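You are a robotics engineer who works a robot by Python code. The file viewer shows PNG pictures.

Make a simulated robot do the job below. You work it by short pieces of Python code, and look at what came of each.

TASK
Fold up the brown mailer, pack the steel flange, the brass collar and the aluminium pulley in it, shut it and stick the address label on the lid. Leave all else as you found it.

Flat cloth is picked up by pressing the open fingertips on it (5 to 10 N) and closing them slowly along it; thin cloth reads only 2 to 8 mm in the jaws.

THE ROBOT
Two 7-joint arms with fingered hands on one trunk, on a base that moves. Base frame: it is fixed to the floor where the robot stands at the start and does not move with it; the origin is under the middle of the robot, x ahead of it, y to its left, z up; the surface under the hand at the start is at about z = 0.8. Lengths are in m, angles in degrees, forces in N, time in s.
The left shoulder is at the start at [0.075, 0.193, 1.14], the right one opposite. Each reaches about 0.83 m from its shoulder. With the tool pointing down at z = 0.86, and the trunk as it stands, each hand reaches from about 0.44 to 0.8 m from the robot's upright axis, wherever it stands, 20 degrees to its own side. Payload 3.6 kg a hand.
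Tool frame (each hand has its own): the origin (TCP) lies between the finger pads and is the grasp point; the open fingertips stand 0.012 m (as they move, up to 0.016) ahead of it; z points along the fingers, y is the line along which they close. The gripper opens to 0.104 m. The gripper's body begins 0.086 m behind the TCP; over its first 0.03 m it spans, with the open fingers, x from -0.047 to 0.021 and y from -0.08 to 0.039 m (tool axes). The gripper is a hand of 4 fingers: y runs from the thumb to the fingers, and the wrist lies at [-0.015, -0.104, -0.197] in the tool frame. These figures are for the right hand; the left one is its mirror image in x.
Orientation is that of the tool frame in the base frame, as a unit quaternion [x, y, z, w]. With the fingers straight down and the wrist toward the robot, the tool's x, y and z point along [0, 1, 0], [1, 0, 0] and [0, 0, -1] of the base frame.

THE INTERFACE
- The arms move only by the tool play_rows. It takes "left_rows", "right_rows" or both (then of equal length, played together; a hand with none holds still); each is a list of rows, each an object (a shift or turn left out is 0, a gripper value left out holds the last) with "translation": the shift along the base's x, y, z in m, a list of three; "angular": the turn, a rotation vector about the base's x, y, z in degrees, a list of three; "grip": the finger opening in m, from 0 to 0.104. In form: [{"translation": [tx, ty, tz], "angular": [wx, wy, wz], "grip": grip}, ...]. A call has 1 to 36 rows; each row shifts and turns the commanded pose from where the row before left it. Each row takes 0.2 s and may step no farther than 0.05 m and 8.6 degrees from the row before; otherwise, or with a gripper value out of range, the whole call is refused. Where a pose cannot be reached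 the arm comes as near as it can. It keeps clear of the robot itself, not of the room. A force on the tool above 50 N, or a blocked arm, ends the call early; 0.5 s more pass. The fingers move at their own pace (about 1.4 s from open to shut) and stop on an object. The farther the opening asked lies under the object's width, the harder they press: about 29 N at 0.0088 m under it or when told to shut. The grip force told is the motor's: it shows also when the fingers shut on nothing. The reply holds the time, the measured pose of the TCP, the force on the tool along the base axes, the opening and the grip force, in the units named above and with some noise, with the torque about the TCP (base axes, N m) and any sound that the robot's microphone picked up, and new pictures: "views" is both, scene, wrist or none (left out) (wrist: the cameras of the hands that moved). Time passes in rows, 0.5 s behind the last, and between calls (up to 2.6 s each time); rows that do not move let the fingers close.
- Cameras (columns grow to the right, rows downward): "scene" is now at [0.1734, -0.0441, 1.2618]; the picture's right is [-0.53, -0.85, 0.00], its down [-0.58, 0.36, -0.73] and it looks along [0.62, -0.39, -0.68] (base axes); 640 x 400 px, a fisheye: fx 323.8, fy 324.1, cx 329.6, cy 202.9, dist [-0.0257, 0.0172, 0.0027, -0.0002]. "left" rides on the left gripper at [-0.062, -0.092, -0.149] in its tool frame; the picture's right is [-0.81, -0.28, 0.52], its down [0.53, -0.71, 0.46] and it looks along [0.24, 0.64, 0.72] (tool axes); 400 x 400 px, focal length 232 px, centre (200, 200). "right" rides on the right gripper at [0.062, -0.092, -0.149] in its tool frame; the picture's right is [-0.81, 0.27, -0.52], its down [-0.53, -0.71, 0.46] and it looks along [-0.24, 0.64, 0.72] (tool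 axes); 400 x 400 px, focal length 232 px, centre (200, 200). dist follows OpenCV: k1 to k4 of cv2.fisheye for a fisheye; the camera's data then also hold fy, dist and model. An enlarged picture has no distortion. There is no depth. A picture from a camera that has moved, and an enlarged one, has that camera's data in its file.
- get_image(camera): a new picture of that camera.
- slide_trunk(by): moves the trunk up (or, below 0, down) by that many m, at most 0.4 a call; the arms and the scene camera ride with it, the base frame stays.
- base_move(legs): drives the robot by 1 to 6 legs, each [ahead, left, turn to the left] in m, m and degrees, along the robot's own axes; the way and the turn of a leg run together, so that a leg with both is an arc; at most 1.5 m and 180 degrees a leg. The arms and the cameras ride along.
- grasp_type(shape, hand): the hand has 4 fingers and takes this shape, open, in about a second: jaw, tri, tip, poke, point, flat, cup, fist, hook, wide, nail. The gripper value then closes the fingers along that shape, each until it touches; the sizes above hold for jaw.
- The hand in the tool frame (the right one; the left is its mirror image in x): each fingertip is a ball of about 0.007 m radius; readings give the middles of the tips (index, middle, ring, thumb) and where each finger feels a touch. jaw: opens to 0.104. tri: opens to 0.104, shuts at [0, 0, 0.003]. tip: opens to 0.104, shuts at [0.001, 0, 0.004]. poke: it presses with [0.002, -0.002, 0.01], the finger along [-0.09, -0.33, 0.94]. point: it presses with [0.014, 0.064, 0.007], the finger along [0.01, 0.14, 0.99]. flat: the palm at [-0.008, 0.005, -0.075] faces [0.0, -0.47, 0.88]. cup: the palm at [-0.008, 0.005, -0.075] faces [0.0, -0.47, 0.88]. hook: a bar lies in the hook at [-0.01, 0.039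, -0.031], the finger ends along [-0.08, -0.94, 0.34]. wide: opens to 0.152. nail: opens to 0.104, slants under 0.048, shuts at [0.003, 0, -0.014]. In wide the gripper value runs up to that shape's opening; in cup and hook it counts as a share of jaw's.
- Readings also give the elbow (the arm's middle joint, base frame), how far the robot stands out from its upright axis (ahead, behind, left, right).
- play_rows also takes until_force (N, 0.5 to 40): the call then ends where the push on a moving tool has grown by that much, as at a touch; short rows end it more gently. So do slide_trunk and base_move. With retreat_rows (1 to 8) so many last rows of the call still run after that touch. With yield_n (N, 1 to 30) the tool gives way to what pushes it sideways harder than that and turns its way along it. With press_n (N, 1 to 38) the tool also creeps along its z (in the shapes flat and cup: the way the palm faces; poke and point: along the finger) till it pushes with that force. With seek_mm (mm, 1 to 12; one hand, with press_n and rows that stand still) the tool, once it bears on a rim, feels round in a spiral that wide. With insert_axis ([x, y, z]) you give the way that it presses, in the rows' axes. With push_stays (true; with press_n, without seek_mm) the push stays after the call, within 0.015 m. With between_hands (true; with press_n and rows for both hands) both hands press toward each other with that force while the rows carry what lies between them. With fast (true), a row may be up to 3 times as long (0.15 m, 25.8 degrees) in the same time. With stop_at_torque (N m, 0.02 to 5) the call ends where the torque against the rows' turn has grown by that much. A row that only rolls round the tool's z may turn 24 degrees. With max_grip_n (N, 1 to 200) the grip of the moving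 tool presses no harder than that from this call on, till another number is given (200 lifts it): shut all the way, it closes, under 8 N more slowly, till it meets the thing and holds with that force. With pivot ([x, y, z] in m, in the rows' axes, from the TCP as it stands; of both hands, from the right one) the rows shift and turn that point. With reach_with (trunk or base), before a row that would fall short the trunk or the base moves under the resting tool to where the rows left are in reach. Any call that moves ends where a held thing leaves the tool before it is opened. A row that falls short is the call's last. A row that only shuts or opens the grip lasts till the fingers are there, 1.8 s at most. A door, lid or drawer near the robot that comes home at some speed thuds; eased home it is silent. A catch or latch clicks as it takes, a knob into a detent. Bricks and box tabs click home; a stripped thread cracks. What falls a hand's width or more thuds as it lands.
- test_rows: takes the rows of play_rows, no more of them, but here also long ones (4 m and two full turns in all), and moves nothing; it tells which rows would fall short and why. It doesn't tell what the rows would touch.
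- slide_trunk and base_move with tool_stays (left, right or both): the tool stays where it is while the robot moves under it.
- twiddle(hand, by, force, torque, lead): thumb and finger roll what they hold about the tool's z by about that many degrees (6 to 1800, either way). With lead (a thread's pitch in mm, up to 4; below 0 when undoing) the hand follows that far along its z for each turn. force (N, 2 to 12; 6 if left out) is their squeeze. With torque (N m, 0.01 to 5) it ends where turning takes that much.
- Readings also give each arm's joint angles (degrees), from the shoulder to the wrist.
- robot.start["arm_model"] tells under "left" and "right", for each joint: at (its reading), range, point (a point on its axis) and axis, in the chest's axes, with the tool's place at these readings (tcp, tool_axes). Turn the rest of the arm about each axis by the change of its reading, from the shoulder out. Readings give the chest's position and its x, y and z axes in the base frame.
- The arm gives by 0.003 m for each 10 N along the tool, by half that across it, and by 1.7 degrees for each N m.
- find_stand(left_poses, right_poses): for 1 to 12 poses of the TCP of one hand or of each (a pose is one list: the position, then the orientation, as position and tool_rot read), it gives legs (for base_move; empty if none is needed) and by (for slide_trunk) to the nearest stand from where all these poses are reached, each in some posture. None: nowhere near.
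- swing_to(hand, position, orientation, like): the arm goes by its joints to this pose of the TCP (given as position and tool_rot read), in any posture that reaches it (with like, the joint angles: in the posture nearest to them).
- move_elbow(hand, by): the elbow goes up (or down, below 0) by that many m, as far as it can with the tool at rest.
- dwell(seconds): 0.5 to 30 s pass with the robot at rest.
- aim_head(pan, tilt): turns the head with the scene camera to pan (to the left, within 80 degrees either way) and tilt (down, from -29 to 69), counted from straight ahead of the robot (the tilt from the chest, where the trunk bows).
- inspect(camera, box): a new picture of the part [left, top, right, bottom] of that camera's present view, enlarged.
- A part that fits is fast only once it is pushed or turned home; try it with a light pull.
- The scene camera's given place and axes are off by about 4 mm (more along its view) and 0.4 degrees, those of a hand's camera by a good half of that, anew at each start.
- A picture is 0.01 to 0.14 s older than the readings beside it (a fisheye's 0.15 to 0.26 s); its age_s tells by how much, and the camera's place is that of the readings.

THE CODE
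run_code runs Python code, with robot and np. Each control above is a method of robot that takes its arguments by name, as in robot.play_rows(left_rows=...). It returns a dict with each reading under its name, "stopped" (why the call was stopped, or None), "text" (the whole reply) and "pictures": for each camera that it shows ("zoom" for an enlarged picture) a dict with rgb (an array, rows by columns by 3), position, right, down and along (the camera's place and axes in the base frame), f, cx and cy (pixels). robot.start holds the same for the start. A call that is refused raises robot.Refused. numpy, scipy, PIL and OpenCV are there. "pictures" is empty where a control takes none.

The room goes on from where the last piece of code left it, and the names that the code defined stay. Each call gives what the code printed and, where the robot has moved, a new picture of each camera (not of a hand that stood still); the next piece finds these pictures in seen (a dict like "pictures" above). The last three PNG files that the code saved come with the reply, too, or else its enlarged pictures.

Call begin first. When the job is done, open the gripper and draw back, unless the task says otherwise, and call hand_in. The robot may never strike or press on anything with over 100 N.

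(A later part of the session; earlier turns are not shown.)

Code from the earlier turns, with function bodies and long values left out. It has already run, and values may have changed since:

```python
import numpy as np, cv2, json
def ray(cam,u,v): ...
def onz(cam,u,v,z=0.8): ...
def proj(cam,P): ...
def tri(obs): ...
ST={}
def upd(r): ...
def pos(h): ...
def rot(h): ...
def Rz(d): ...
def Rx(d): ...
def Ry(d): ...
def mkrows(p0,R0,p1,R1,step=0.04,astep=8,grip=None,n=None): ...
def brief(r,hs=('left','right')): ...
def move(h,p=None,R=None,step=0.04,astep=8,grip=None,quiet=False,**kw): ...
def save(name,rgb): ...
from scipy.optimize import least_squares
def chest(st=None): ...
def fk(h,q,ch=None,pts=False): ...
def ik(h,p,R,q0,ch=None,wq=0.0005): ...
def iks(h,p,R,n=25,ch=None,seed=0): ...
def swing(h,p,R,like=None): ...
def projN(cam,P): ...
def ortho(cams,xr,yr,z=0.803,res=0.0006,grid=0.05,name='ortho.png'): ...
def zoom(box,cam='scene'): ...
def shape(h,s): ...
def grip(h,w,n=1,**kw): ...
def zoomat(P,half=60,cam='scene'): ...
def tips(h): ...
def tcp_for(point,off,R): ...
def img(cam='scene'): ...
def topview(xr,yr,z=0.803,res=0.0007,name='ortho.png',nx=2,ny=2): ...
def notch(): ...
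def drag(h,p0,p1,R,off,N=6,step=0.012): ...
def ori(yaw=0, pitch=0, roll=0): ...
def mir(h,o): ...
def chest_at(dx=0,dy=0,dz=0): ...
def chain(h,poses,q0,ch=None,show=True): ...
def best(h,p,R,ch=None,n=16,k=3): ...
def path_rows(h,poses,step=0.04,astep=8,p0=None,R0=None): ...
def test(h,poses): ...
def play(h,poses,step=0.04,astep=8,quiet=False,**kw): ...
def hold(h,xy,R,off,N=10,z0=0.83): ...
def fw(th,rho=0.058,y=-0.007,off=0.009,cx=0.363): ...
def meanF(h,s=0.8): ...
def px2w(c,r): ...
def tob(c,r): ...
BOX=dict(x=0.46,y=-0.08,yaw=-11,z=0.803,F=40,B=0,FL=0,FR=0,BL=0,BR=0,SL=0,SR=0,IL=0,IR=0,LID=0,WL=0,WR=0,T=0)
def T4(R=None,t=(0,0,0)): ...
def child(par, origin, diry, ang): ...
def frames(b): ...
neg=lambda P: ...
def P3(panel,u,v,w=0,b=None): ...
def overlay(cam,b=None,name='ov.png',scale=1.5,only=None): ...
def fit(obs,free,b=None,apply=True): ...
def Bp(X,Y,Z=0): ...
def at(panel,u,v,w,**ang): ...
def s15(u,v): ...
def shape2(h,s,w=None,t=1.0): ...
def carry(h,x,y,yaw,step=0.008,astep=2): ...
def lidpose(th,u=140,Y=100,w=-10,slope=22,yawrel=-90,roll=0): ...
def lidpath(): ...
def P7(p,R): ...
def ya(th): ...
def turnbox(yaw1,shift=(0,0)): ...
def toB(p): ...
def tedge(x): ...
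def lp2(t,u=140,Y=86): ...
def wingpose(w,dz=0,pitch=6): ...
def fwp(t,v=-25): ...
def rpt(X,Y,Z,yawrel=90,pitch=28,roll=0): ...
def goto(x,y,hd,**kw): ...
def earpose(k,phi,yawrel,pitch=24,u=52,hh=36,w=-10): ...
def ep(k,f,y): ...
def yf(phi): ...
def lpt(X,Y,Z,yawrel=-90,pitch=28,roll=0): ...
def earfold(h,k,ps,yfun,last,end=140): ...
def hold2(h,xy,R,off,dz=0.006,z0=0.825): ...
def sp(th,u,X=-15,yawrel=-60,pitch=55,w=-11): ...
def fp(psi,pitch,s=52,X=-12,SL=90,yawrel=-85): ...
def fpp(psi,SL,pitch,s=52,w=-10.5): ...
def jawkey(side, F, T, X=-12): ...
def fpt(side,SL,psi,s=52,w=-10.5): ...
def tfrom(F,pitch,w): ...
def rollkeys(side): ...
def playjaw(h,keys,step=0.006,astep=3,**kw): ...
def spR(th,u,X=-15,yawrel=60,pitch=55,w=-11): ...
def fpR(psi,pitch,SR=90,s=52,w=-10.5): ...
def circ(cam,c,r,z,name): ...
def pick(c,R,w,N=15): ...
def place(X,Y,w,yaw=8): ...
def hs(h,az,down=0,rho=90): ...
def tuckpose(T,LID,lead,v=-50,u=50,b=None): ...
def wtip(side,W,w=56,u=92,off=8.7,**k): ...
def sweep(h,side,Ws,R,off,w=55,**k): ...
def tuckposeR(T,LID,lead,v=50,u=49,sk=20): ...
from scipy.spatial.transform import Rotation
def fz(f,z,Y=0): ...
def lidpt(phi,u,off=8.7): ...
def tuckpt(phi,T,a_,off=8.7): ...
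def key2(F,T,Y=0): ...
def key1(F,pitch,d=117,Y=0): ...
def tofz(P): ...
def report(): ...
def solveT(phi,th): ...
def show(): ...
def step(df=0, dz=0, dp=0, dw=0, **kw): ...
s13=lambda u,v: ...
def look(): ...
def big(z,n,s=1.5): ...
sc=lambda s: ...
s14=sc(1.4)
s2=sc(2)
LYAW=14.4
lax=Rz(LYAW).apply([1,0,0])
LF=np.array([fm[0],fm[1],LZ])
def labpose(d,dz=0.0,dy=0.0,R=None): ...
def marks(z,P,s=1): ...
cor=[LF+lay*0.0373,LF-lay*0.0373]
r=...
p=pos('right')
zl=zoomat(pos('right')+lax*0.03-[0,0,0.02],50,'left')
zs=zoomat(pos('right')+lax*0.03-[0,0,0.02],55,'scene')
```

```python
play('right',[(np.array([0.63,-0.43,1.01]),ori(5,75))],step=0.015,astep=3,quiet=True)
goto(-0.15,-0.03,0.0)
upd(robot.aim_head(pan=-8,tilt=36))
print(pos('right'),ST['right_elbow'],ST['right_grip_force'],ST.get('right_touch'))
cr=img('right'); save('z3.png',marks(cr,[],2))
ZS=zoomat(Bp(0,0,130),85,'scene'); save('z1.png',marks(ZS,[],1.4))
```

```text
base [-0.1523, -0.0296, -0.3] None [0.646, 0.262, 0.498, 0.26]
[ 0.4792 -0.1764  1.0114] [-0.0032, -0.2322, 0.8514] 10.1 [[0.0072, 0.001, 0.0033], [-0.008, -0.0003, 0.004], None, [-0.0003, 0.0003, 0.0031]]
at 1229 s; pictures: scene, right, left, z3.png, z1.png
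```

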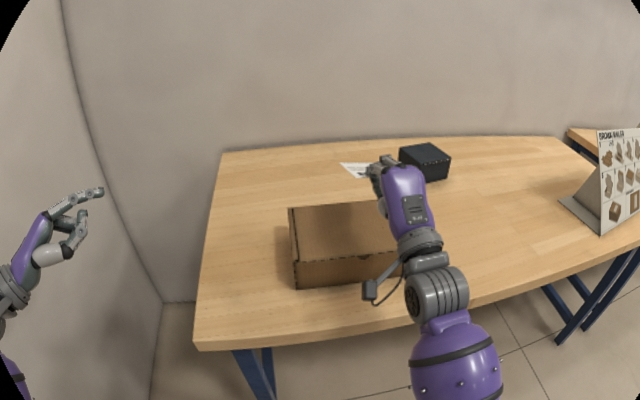

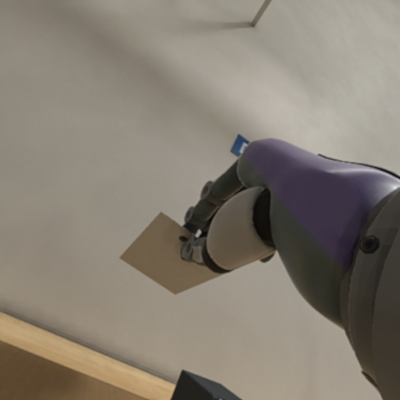

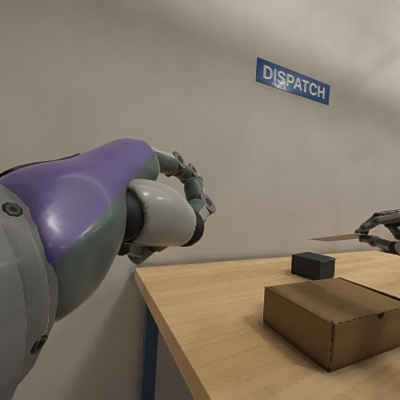

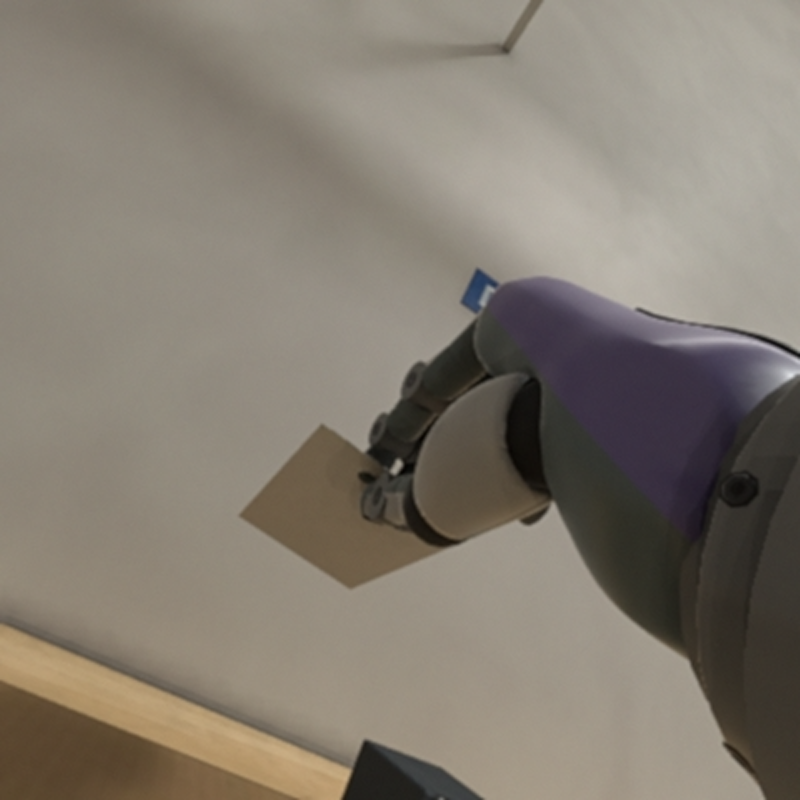

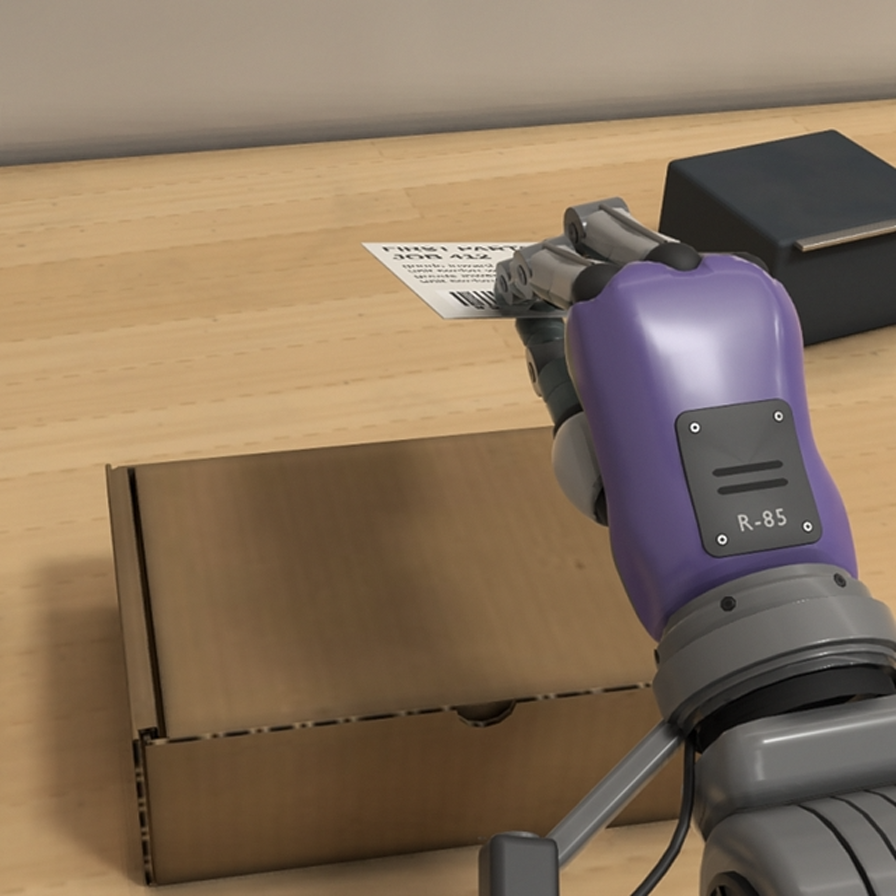

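```python
ZL2=zoomat(pos('right')+[0.045,0,-0.01],45,'left'); save('z2.png',marks(ZL2,list(tips('right')),2))
LW,LLn=0.0747,0.1126
def labcorners(v,p,R):
    # v: x,y,z of near-edge middle in tool frame (mm), rotvec deg
    Q=Rotation.from_rotvec(v[3:6],degrees=True); o=np.array(v[:3])/1000
    C=np.array([[LW/2,0,0],[-LW/2,0,0],[-LW/2,0,LLn],[LW/2,0,LLn]])  # nearL, nearR, farR, farL
    return p+R.apply(o+Q.apply(C))
pH,RH=pos('right'),rot('right')
off=np.array([-47,-10])/1326*232
def res(v):
    C=labcorners(v,pH,RH); e=[]
    for i,uv in ((0,(322,425)),(3,(240,516)),(2,(351,589))): e+=list(proj(cr,C[i])+off*(1 if i==0 else 0.75)-np.array(s2(*uv)))
    for i,uv in ((3,(361,242)),(0,(442,318))): e+=list((proj(ZS,C[i]+[0,-0.0025,0])-np.array(s14(*uv)))/3)
    Q=Rotation.from_rotvec(v[3:6],degrees=True); e.append(((np.array([0,0.3,3.3])-v[:3])@Q.apply([0,1,0]))*2)
    return np.array(e)
s=least_squares(res,np.array([0,0,-15,0,0,0.])); LV=s.x; print(LV.round(1),s.fun.round(1))
print([toB(c).round(0) for c in labcorners(LV,pH,RH)])
save('z2.png',marks(ZL2,list(tips('right'))+list(labcorners(LV,pH,RH)),2))
overlay(ZS,dict(BOX,y=BOX['y']-0.002),name='z1.png',scale=1.4,only=['LID','F','SL','SR'])
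```

```text
[-3.1  0.  -8.4  1.2 -0.9  4.9] [-0.2 -0.4 -0.6  0.3 -0.2 -0.6  1.1 -0.2  0.8 -1.   0.5]
[array([-38.,  12., 213.]), array([-35., -63., 208.]), array([ 73., -56., 177.]), array([ 70.,  18., 182.])]
at 1229 s; pictures: z2.png, z1.png
```

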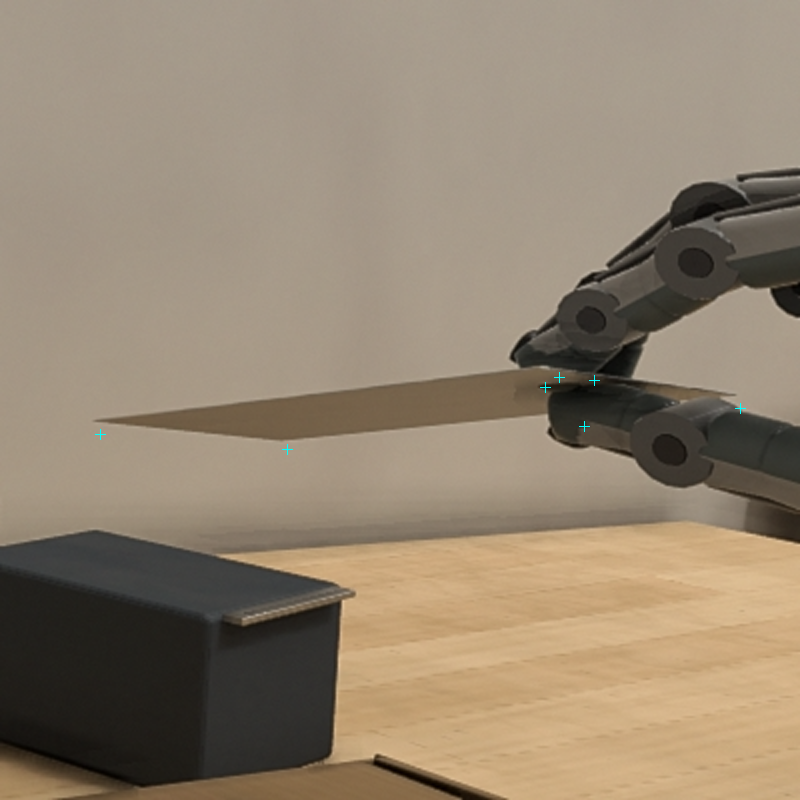

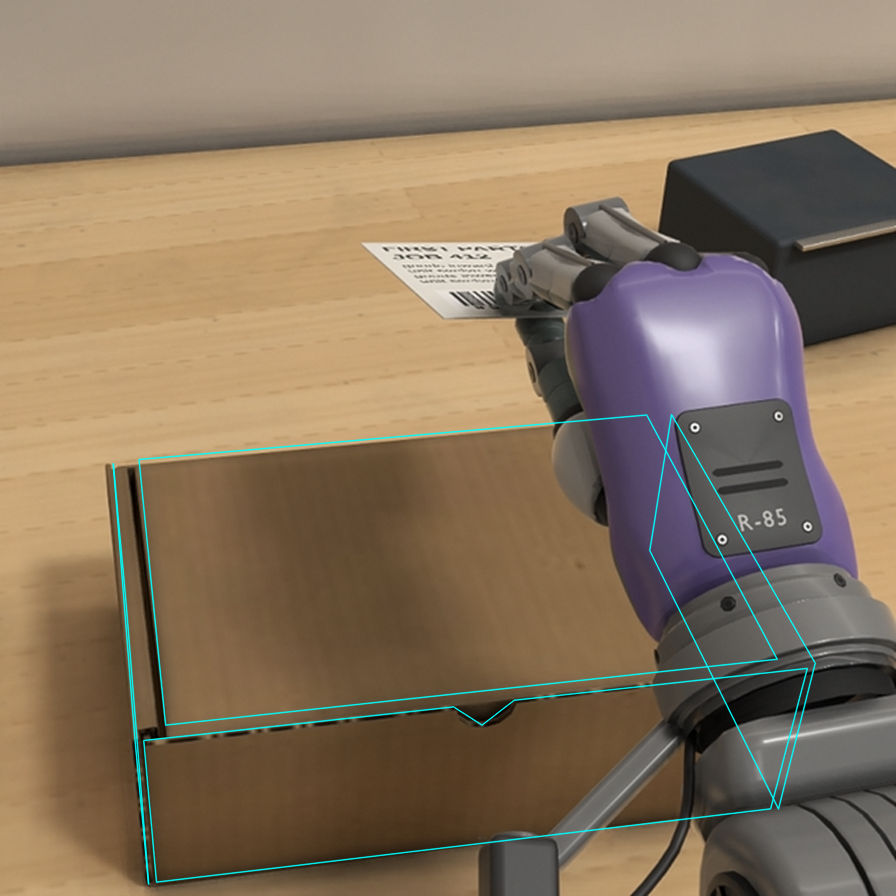

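```python
Q=Rotation.from_rotvec(LV[3:6],degrees=True); o=LV[:3]/1000
def labtarget(hfar,tilt,Xfar=56.5,Y=0):
    Rl=ori(BOX['yaw'],90-tilt); R=Rl*Q.inv(); far=Bp(Xfar,Y,hfar)
    return far-R.apply(o+Q.apply([0,0,LLn])),R
lp=[lpt(10,150,200,-50,25),lpt(46,75,135,-50,10)]
t1=test('left',lp+[lpt(46,8,86,-50,10)])
rp=[labtarget(125,20),labtarget(90,22)]
t2=test('right',rp+[labtarget(79,22)])
if 'every row' in t1 and 'every row' in t2:
    play('left',lp,step=0.03,astep=6)
    play('right',rp,step=0.012,astep=3,until_force=4)
    print([toB(c).round(0) for c in labcorners(LV,pos('right'),rot('right'))])
    ZS=zoomat(Bp(0,0,90),75,'scene'); save('z1.png',marks(ZS,[Bp(x,y,78)-[0,0.0025,0] for x in (-56,56) for y in (-37,37)],1.4))
```

```text
every row is in reach
left fingertips at the last pose, as now bent (base frame): [[0.554, -0.147, 0.889], [0.521, -0.071, 0.934], [0.53, -0.059, 0.938], [0.527, -0.122, 0.91]]
every row is in reach
right fingertips at the last pose, as now bent (base frame): [[0.472, -0.145, 0.924], [0.473, -0.161, 0.924], [0.406, -0.181, 0.942], [0.468, -0.154, 0.915]]
left p [ 0.5221 -0.0232  0.9281] F [0.0, 0.5, 0.4] w 0.0002 gF 0.1 J [87.7, 11.5, -35.5, 67.6, 54.7, -68.5, -19.8]
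  >> right_touch: [[0.0081, 0.0019, 0.0025], [-0.0077, -0.0002, 0.0037], -, [0.0, -0.0002, 0.0031]]
  >> left joints allow a turn about the tool's z of: [40.0, -120.0]
   err [-0.0016 -0.0004  0.0005] 0.1
right p [ 0.4678 -0.1548  0.932 ] F [-1.1, 0.0, 0.7] w 0.0001 gF 10.2 J [32.0, -2.5, -5.0, 105.3, -2.8, -2.2, -3.9]
  >> right_touch: [[0.0088, 0.0008, 0.0036], [-0.0077, -0.0001, 0.0047], -, [-0.0003, 0.0001, 0.0037]]
  >> right joints allow a turn about the tool's z of: [10.0, -310.0]
   err [ 0.0004 -0.0032  0.    ] 0.3
[array([-47.,  34., 132.]), array([-48., -41., 132.]), array([ 57., -41.,  90.]), array([57., 34., 90.])]
at 1237 s; pictures: scene, right, left, z1.png
```

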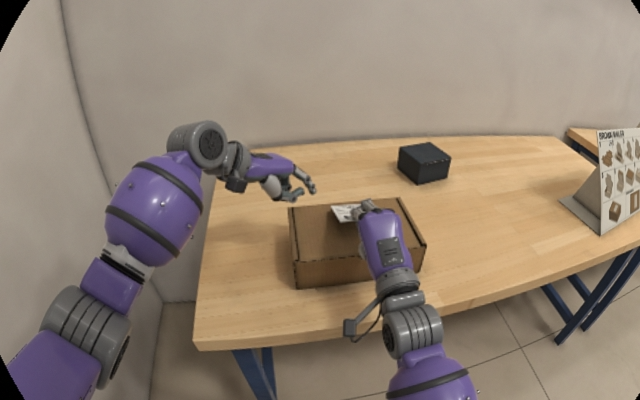

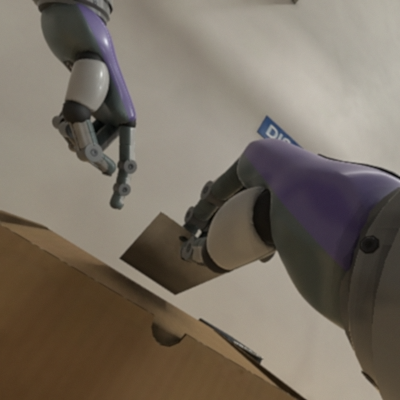

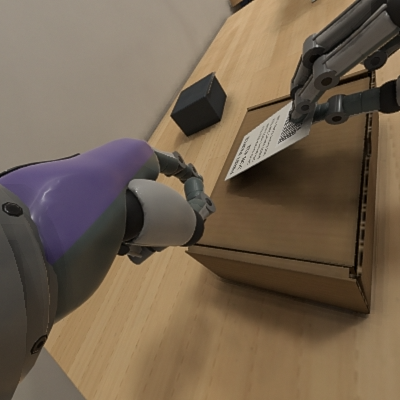

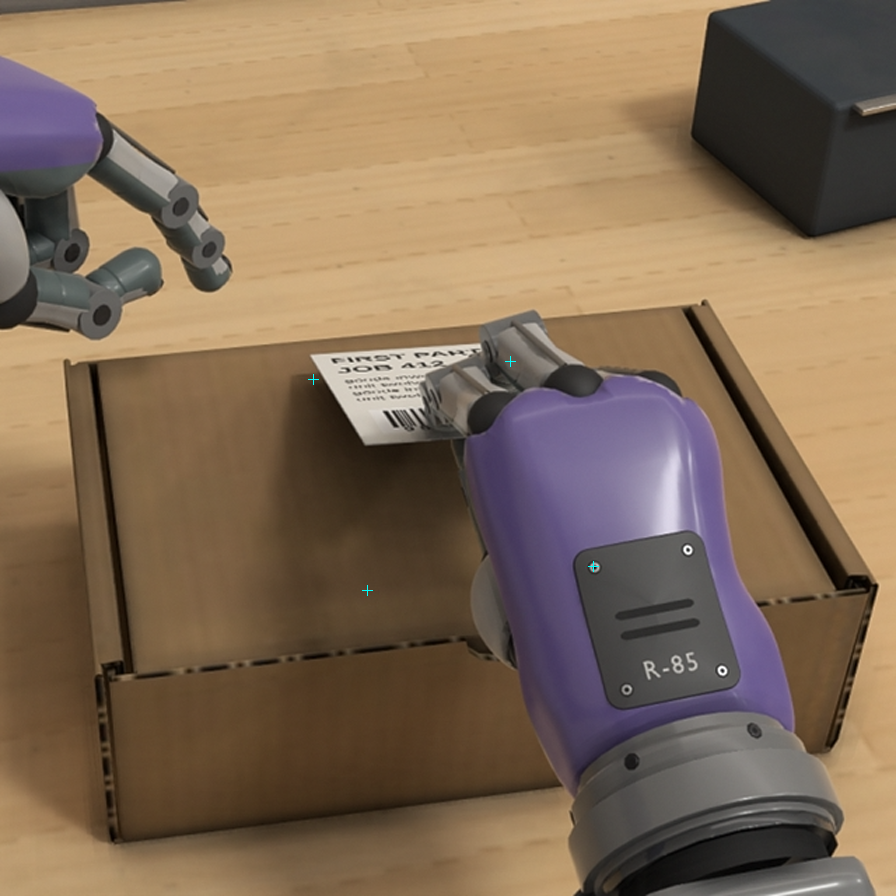

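```python
p1,R1=labtarget(79.5,22)
play('right',[(p1,R1)],step=0.003,until_force=4)
pin=np.array([0,0.0003,0.0035])
print('pinch',toB(pos('right')+rot('right').apply(pin)).round(1))
R2=ori(BOX['yaw'],66)*Q.inv(); P=toB(p1+R1.apply(pin))
p2=Bp(-42.3,P[1],100)-R2.apply(pin)
play('right',[(p2,R2)],step=0.002,astep=1,until_force=4)
print(meanF('right',0.6),'pinch',toB(pos('right')+rot('right').apply(pin)).round(1),[toB(t).round(0) for t in tips('right')])
zr=zoomat(pos('right'),80,'right'); save('z2.png',marks(zr,[],2))
zl=zoomat(Bp(0,0,90),90,'left'); save('z3.png',marks(zl,[],2))
```

```text
right p [ 0.4647 -0.1507  0.9216] F [-0.8, 0.0, 0.1] w 0.0001 gF 10.2 J [31.3, -3.0, -5.1, 103.4, -3.2, 0.8, -4.2]
  >> right_touch: [[0.0078, 0.0004, 0.0034], [-0.008, -0.0001, 0.0036], -, [0.0004, -0.0004, 0.0034]]
  >> right joints allow a turn about the tool's z of: [10.0, -310.0]
   err [-0.0027  0.0009  0.0001] 0.4
pinch [-39.5   4.2 117.7]
right p [ 0.4646 -0.1529  0.9051] F [1.1, 0.7, 0.2] w 0.0001 gF 10.3 J [30.7, -2.0, -5.3, 102.7, -2.6, -0.1, -3.7]
  >> right_touch: [[0.0081, 0.0014, 0.0041], [-0.0074, -0.0003, 0.0038], -, [0.0001, -0.0005, 0.0018]]
  >> right joints allow a turn about the tool's z of: [10.0, -310.0]
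   err [ 0.0026 -0.0013  0.001 ] 0.4
[0.   0.32 0.01] pinch [-39.7   2.1 101. ] [array([-39.,  11., 106.]), array([-37.,  -5., 106.]), array([-103.,  -25.,  126.]), array([-41.,   2.,  96.])]
at 1241 s; pictures: scene, right, z2.png, z3.png
```

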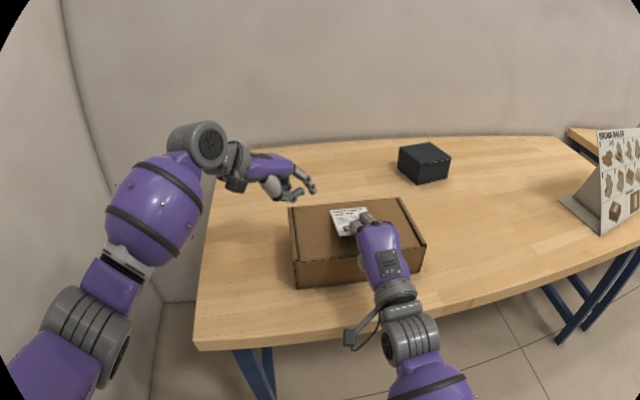

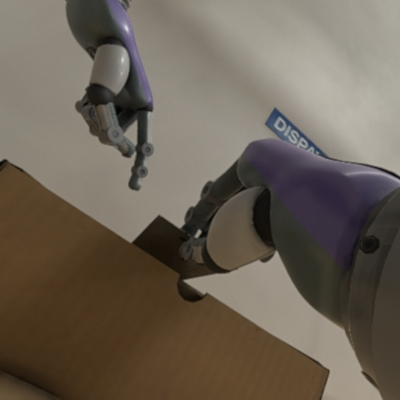

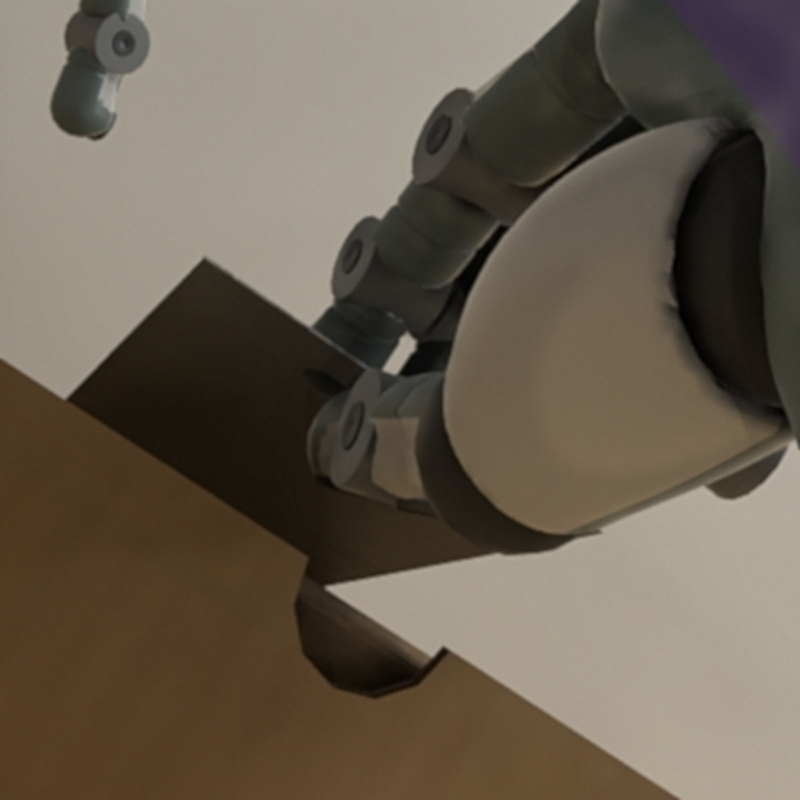

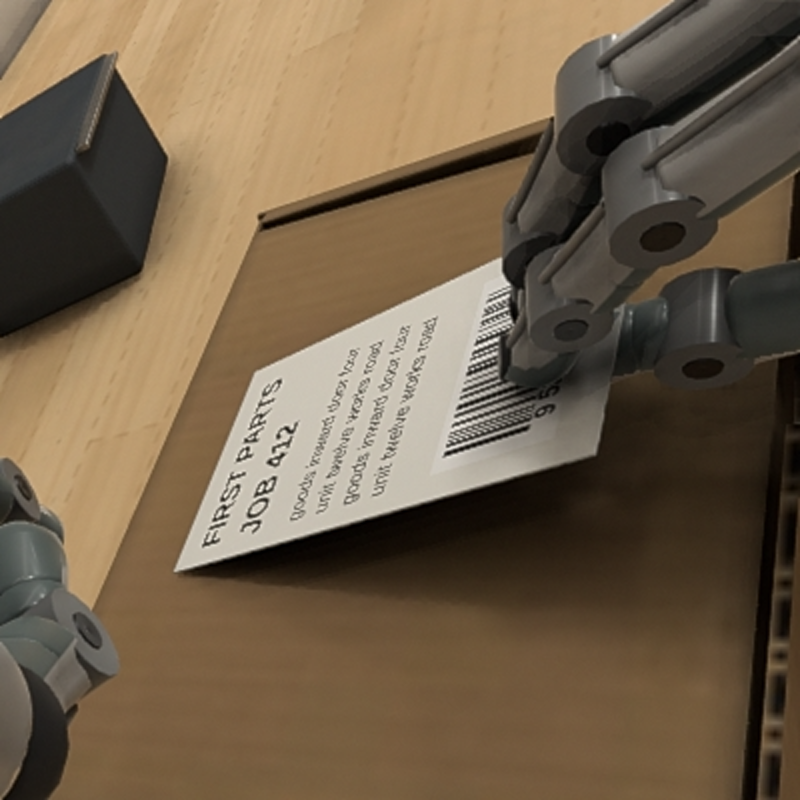

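```python
r=upd(robot.play_rows(right_rows=[{'translation':[-0.0007,0,-0.001]}]*3,until_force=3))
play('left',[lpt(48,35,115,-50,10),lpt(48,2,100,-50,10)],step=0.012,quiet=True)
print([toB(t).round(0) for t in tips('left')])
r=upd(robot.play_rows(left_rows=[{'translation':[0,0,-0.001]}]*16,until_force=1.8)); brief(r,['left'])
print(meanF('left',0.8),ST['right_mean force'],[toB(t).round(1) for t in tips('left')][0],ST.get('left_touch'))
zs=zoomat(Bp(0,0,90),50,'scene'); save('z1.png',marks(zs,[],1.3))
```

```text
[array([ 50.,   1., 100.]), array([ 17.,  77., 145.]), array([ 26.,  90., 148.]), array([ 23.,  26., 121.])]
left p [ 0.5279 -0.0981  0.8774] F [0.7, 0.1, 0.0] w 0.0002 gF 0.0 J [87.1, 1.5, -39.1, 56.0, 49.3, -59.0, -20.2]
  >> right_touch: [[0.0081, 0.0017, 0.0036], [-0.0089, 0.0001, 0.0048], -, [0.0006, 0.0004, 0.0022]]
  >> left joints allow a turn about the tool's z of: [20.0, -100.0]
[-0.07  0.    0.15] [-0.21, 0.14, 0.13] [50.2  0.4 85.7] [[-0.015, 0.0614, 0.0058], None, None, None]
at 1248 s; pictures: scene, right, left, z1.png
```

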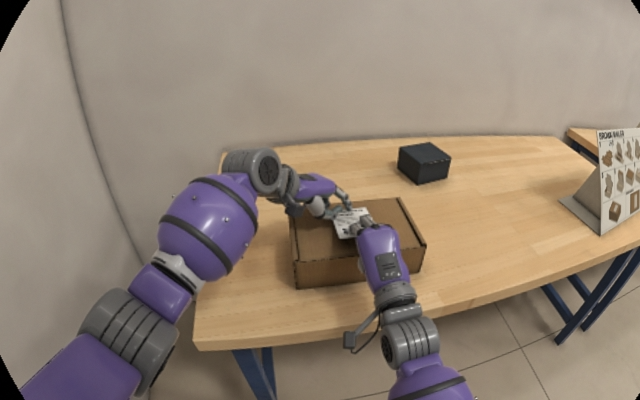

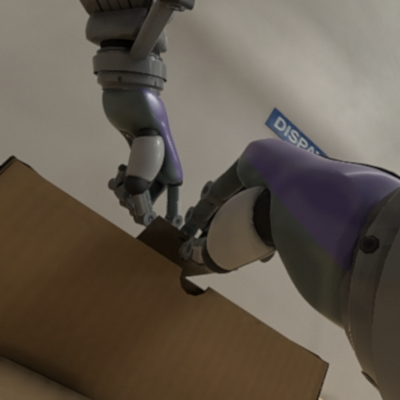

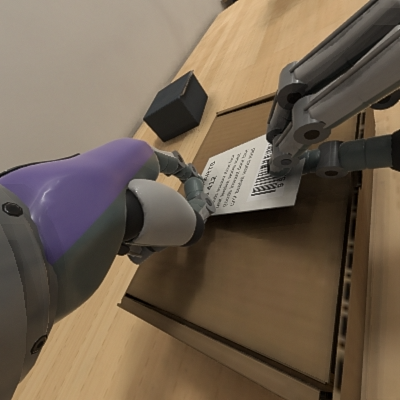

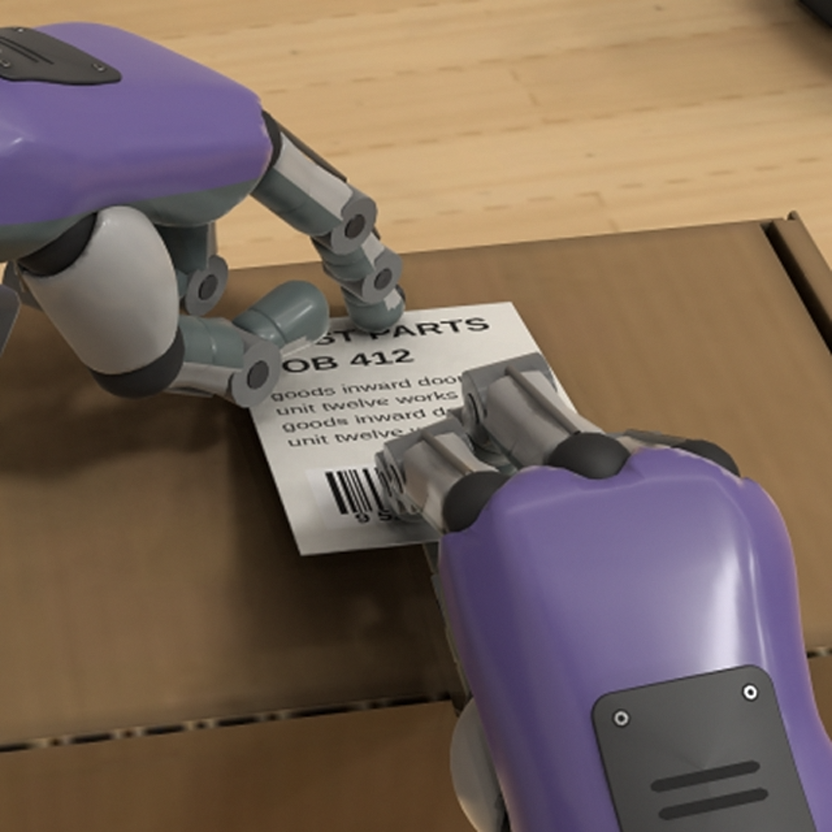

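```python
r=upd(robot.play_rows(left_rows=[{'translation':[0,0,-0.0007]}]*3+[{}]*3)); print(r['left_mean force'],toB(tips('left')[0]).round(1),r.get('left_touch'))
r=upd(robot.play_rows(right_rows=[{'translation':[0,0,0.001],'grip':0.009},{'translation':[0,0,0.001]},{'translation':[0,0,0.001]},{},{}])); brief(r,['right'])
print([toB(t).round(0) for t in tips('right')],r.get('left_mean force'))
zl=zoomat(Bp(-20,0,90),80,'left'); save('z3.png',marks(zl,[],2))
```

```text
[0.14, 0.56, 2.46] [50.8  2.2 85.8] [[-0.0148, 0.0614, 0.0043], None, None, None]
right p [ 0.4623 -0.1517  0.904 ] F [0.3, -0.9, 0.3] w 0.0083 gF 0.1 J [30.2, -2.2, -5.3, 103.0, -2.7, 0.1, -3.7]
  >> left_mean force: [-0.4, 0.04, 2.11]
  >> left_touch: [[-0.0138, 0.0601, 0.0044], -, -, -]
  >> right_mean force: [-0.14, -0.08, -0.18]
  >> right joints allow a turn about the tool's z of: [10.0, -310.0]
[array([-38.,  12., 108.]), array([-36.,  -5., 110.]), array([-105.,  -24.,  125.]), array([-47.,   2.,  90.])] [-0.4, 0.04, 2.11]
at 1251 s; pictures: scene, right, z3.png
```

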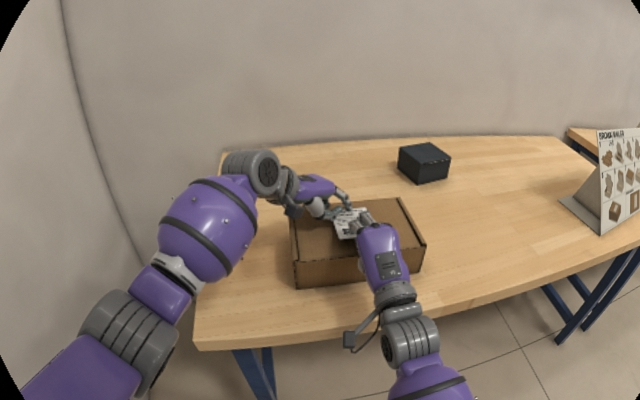

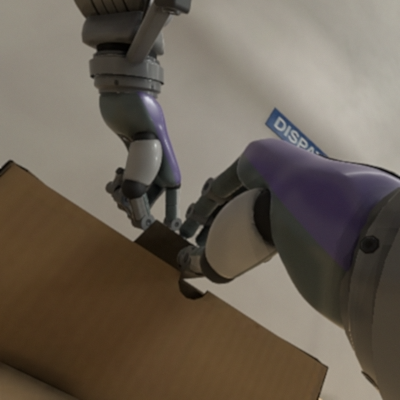

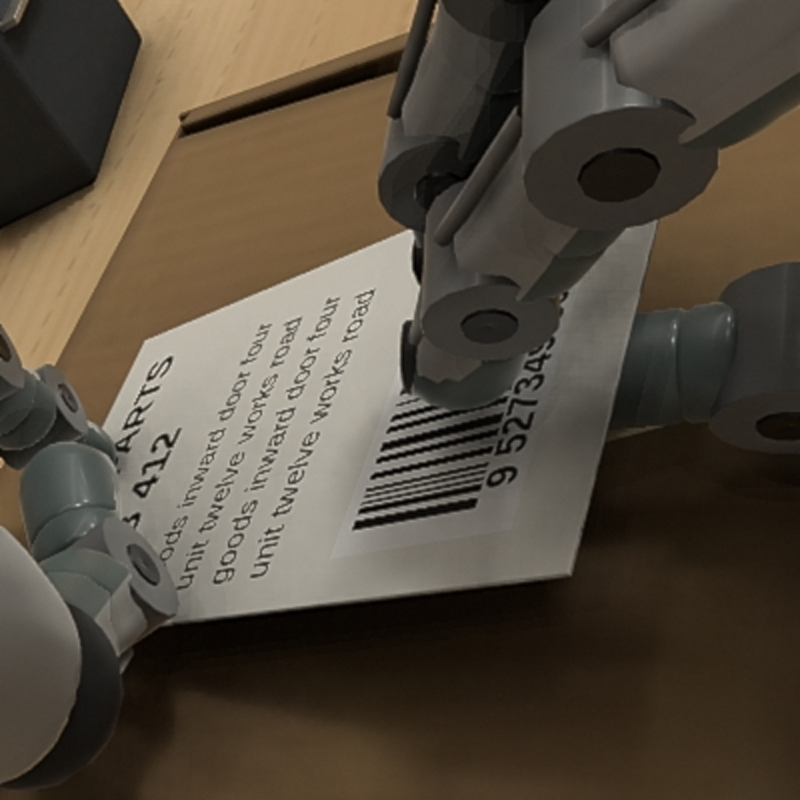

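```python
r=upd(robot.play_rows(right_rows=[{'translation':[-0.0015,0,0]}]*14+[{'translation':[-0.004,0,0.001]}]*6+[{}]*2,until_force=3)); brief(r,['right'])
print(meanF('left',0.6))
zl=zoomat(Bp(-10,0,85),90,'left'); save('z3.png',marks(zl,[],2))
zs=zoomat(Bp(0,0,85),55,'scene'); save('z1.png',marks(zs,[Bp(x,y,78)-[0,0.0025,0] for x in (-56,56) for y in (-37,37)],1.3))
```

```text
right p [ 0.4163 -0.1519  0.9096] F [-0.4, 0.1, 0.6] w 0.0089 gF 0.0 J [22.2, -2.0, -5.9, 112.4, -3.0, -1.4, -4.0]
  >> left_mean force: [-0.21, 0.33, 1.17]
  >> left_touch: [[-0.0139, 0.0623, 0.0057], -, -, -]
  >> right_mean force: [0.23, -0.05, 0.14]
  >> right joints allow a turn about the tool's z of: [0.0, -290.0]
[-0.49  0.3   0.84]
at 1256 s; pictures: scene, right, z3.png, z1.png
```

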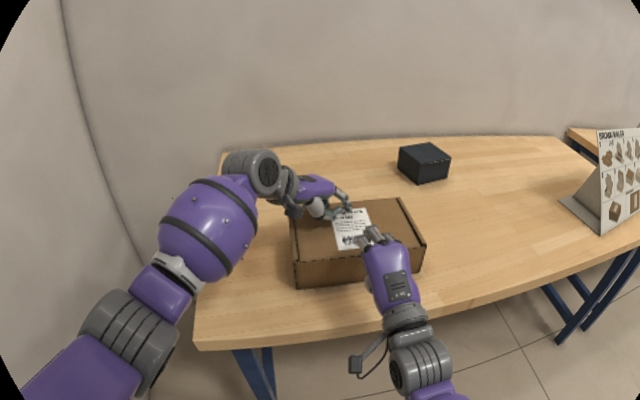

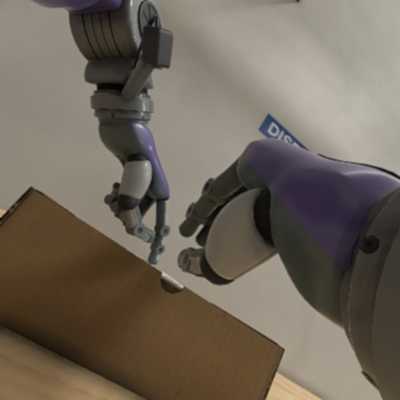

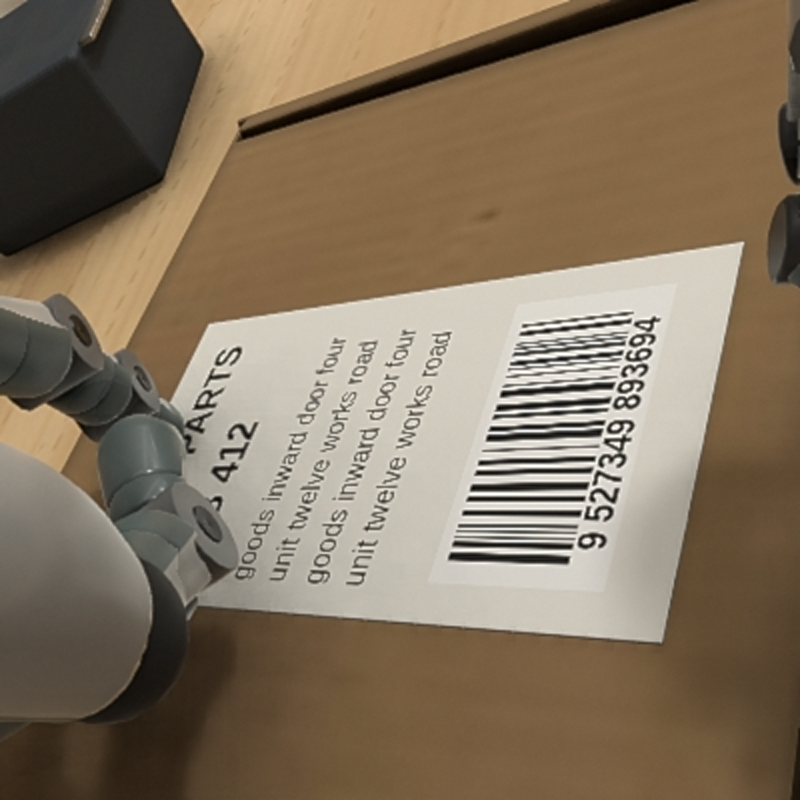

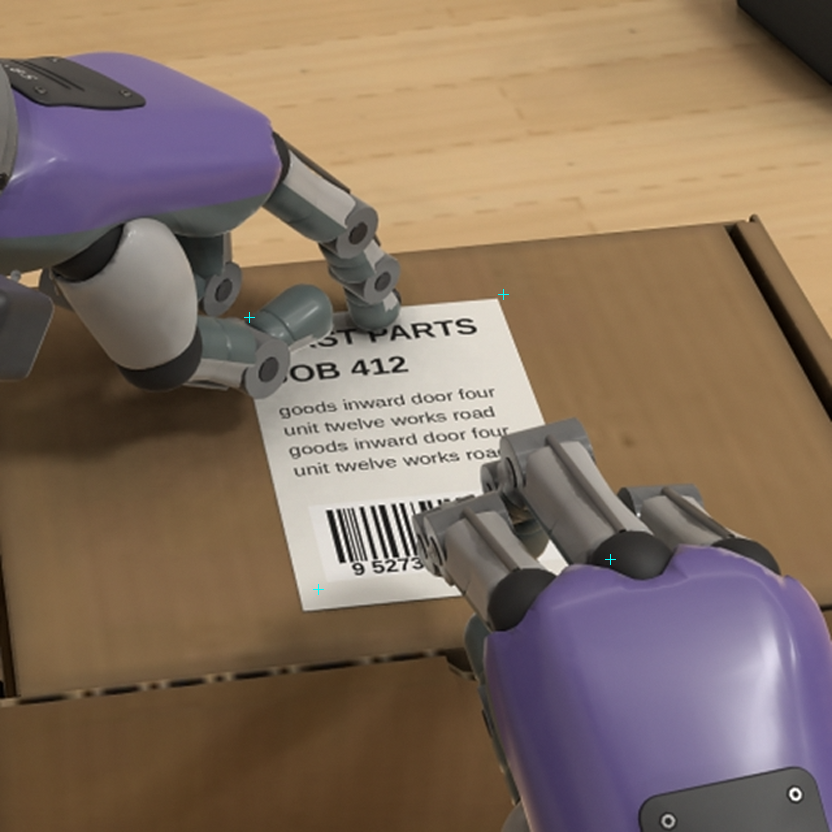

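```python
play('left',[lpt(48,2,100,-50,10)],step=0.006,quiet=True)
ps=[(pos('right')+[-0.005,-0.02,0.05],ori(5,60)),(np.array([0.43,-0.40,1.0]),ori(20,45))]
if 'every row' in test('right',ps): play('right',ps,step=0.025,astep=5,quiet=True)
def presspt(X,Y,F=9,hold=4):
    hs_=79+ (X-56)*0.031+7
    play('left',[lpt(X,Y,hs_+9,-50,10)],step=0.015,quiet=True)
    r=upd(robot.play_rows(left_rows=[{'translation':[0,0,-0.0015]}]*12,until_force=2.5))
    n=int(round((F-1.5)/1.7))
    r=upd(robot.play_rows(left_rows=[{'translation':[0,0,-0.001]}]*n+[{}]*hold))
    print((X,Y),'F',r['left_mean force'],toB(tips('left')[0]).round(1),r.get('heard'),r.get('stopped'))
    play('left',[lpt(X,Y,hs_+9,-50,10)],step=0.008,quiet=True)
presspt(-1,2)
zs=zoomat(Bp(0,0,85),55,'scene'); save('z1.png',marks(zs,[Bp(x,y,78)-[0,0.0025,0] for x in (-56,56) for y in (-37,37)],1.3))
```

```text
every row is in reach
right fingertips at the last pose, as now bent (base frame): [[0.438, -0.389, 1.005], [0.444, -0.404, 1.006], [0.397, -0.438, 1.035], [0.425, -0.402, 0.99]]
(-1, 2) F [-0.22, 1.03, 5.22] [ 0.3  0.3 80.9] None None
at 1269 s; pictures: scene, right, left, z1.png
```

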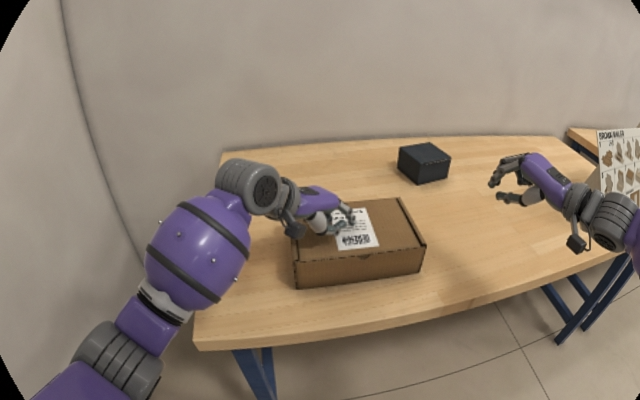

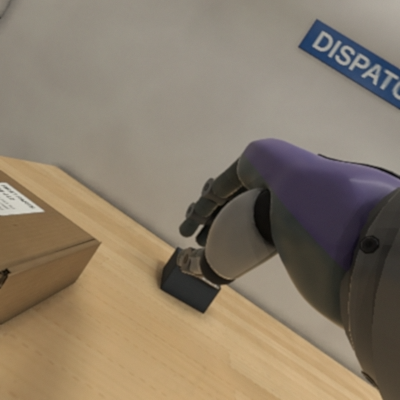

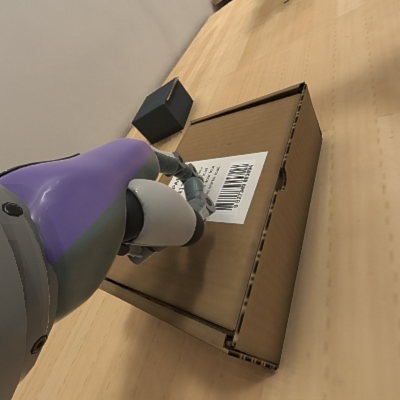

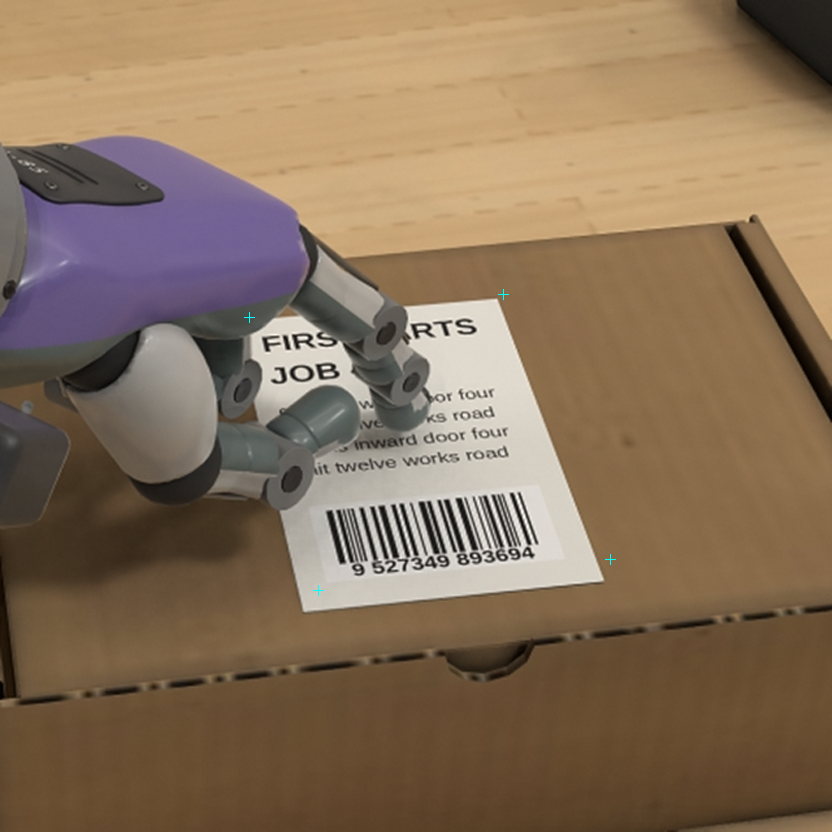

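```python
def presspt(X,Y,F=10,hold=4):
    hs_=79+(X-56)*0.031+7
    play('left',[lpt(X,Y,hs_+8,-50,10)],step=0.015,quiet=True)
    r=upd(robot.play_rows(left_rows=[{'translation':[0,0,-0.002]}]*10,until_force=3))
    heard=[r.get('heard')]
    r=upd(robot.play_rows(left_rows=[{'translation':[0,0,-0.0015]}]*3+[{}]*3)); heard.append(r.get('heard'))
    for k in range(3):
        f=r['left_mean force'][2]
        if f>F-1.2: break
        r=upd(robot.play_rows(left_rows=[{'translation':[0,0,-min(0.002,(F-f)/1800/2)]}]*2+[{}]*3)); heard.append(r.get('heard'))
    r=upd(robot.play_rows(left_rows=[{}]*hold))
    print((X,Y),'F',r['left_mean force'],toB(tips('left')[0]).round(1),[h for h in heard if h],r.get('stopped'),r.get('left_touch'))
    play('left',[lpt(X,Y,hs_+8,-50,10)],step=0.008,quiet=True)
presspt(-2,3,hold=6)
zs=zoomat(Bp(0,0,85),55,'scene'); save('z1.png',marks(zs,[Bp(x,y,78)-[0,0.0025,0] for x in (-56,56) for y in (-37,37)],1.3))
```

```text
(-2, 3) F [-0.94, 0.99, 9.04] [-1.1  2.4 80.3] [] None [[-0.014, 0.0641, 0.0036], None, None, None]
at 1279 s; pictures: scene, left, z1.png
```

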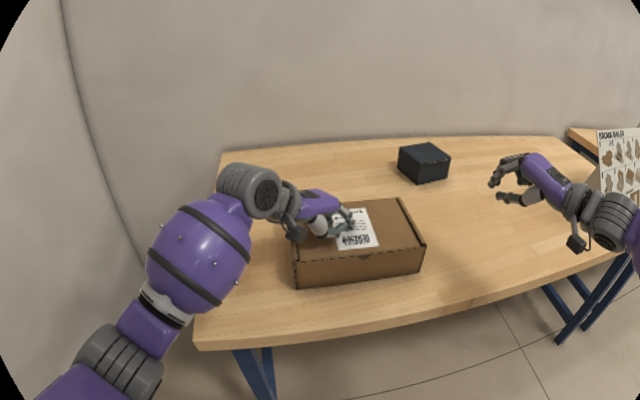

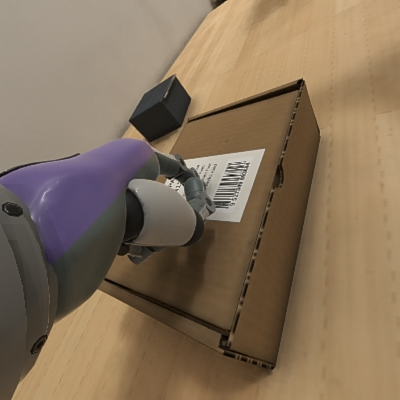

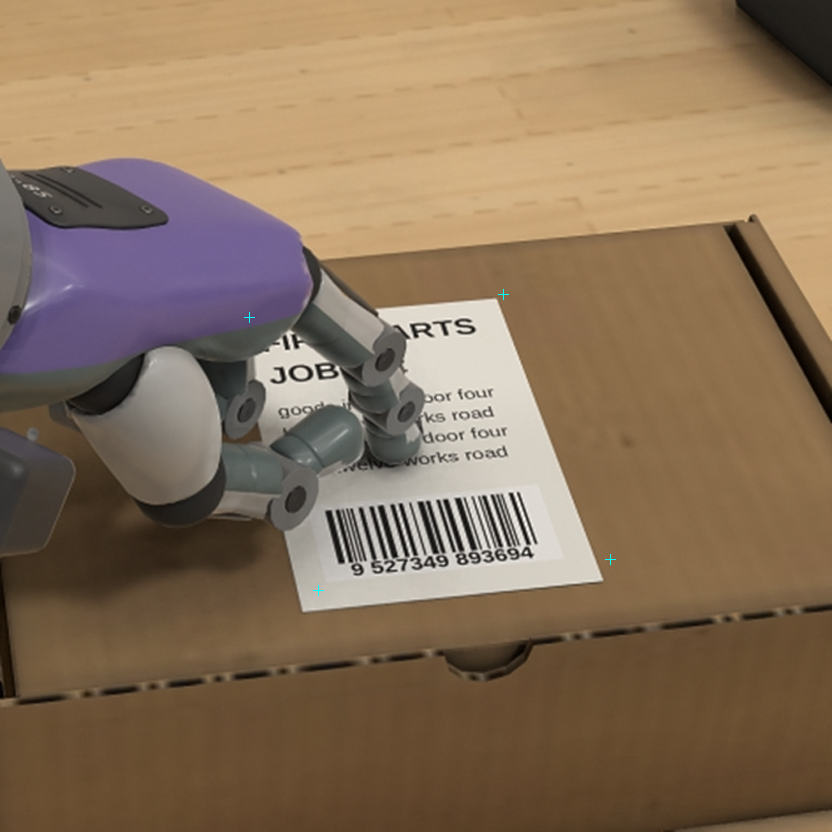

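```python
def up(d=0.008): upd(robot.play_rows(left_rows=[{'translation':[0,0,d]}]))
up()
for X,Y in ((43,2),(43,-24),(43,28),(-2,29),(-2,-23),(-47,-22),(-47,4),(-47,30)):
    presspt(X,Y); up()
play('left',[lpt(-20,60,150,-50,10)],step=0.02,quiet=True)
zs=zoomat(Bp(0,0,85),55,'scene'); save('z1.png',marks(zs,[Bp(x,y,78)-[0,0.0025,0] for x in (-56,56) for y in (-37,37)],1.3))
```

```text
(43, 2) F [-0.54, -0.06, 8.67] [41.9  1.5 80.7] [] None [[-0.0143, 0.0617, 0.0035], None, None, None]
(43, -24) F [-0.8, 2.14, 10.25] [ 43.8 -25.7  82.2] [] None [[-0.014, 0.0617, 0.0042], None, None, None]
(43, 28) F [-0.57, 0.85, 9.69] [45.  26.8 81.7] [] None [[-0.0148, 0.0612, 0.0042], None, None, None]
(-2, 29) F [-1.15, 0.68, 8.87] [ 0.1 28.9 80. ] [] None [[-0.0135, 0.0617, 0.0042], None, None, None]
(-2, -23) F [-0.25, 0.37, 9.84] [ -1.6 -23.6  81. ] [] None [[-0.0142, 0.0619, 0.0041], None, None, None]
(-47, -22) F [-1.13, 1.06, 9.52] [-48.2 -21.4  79.1] [] None [[-0.0135, 0.0622, 0.004], None, None, None]
(-47, 4) F [-0.42, 0.33, 8.42] [-46.6   3.3  78.2] [] None [[-0.0143, 0.0625, 0.004], None, None, None]
(-47, 30) F [-0.4, 0.9, 10.32] [-46.4  29.9  78.6] [] None [[-0.0148, 0.0619, 0.0036], None, None, None]
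at 1360 s; pictures: scene, left, z1.png
```

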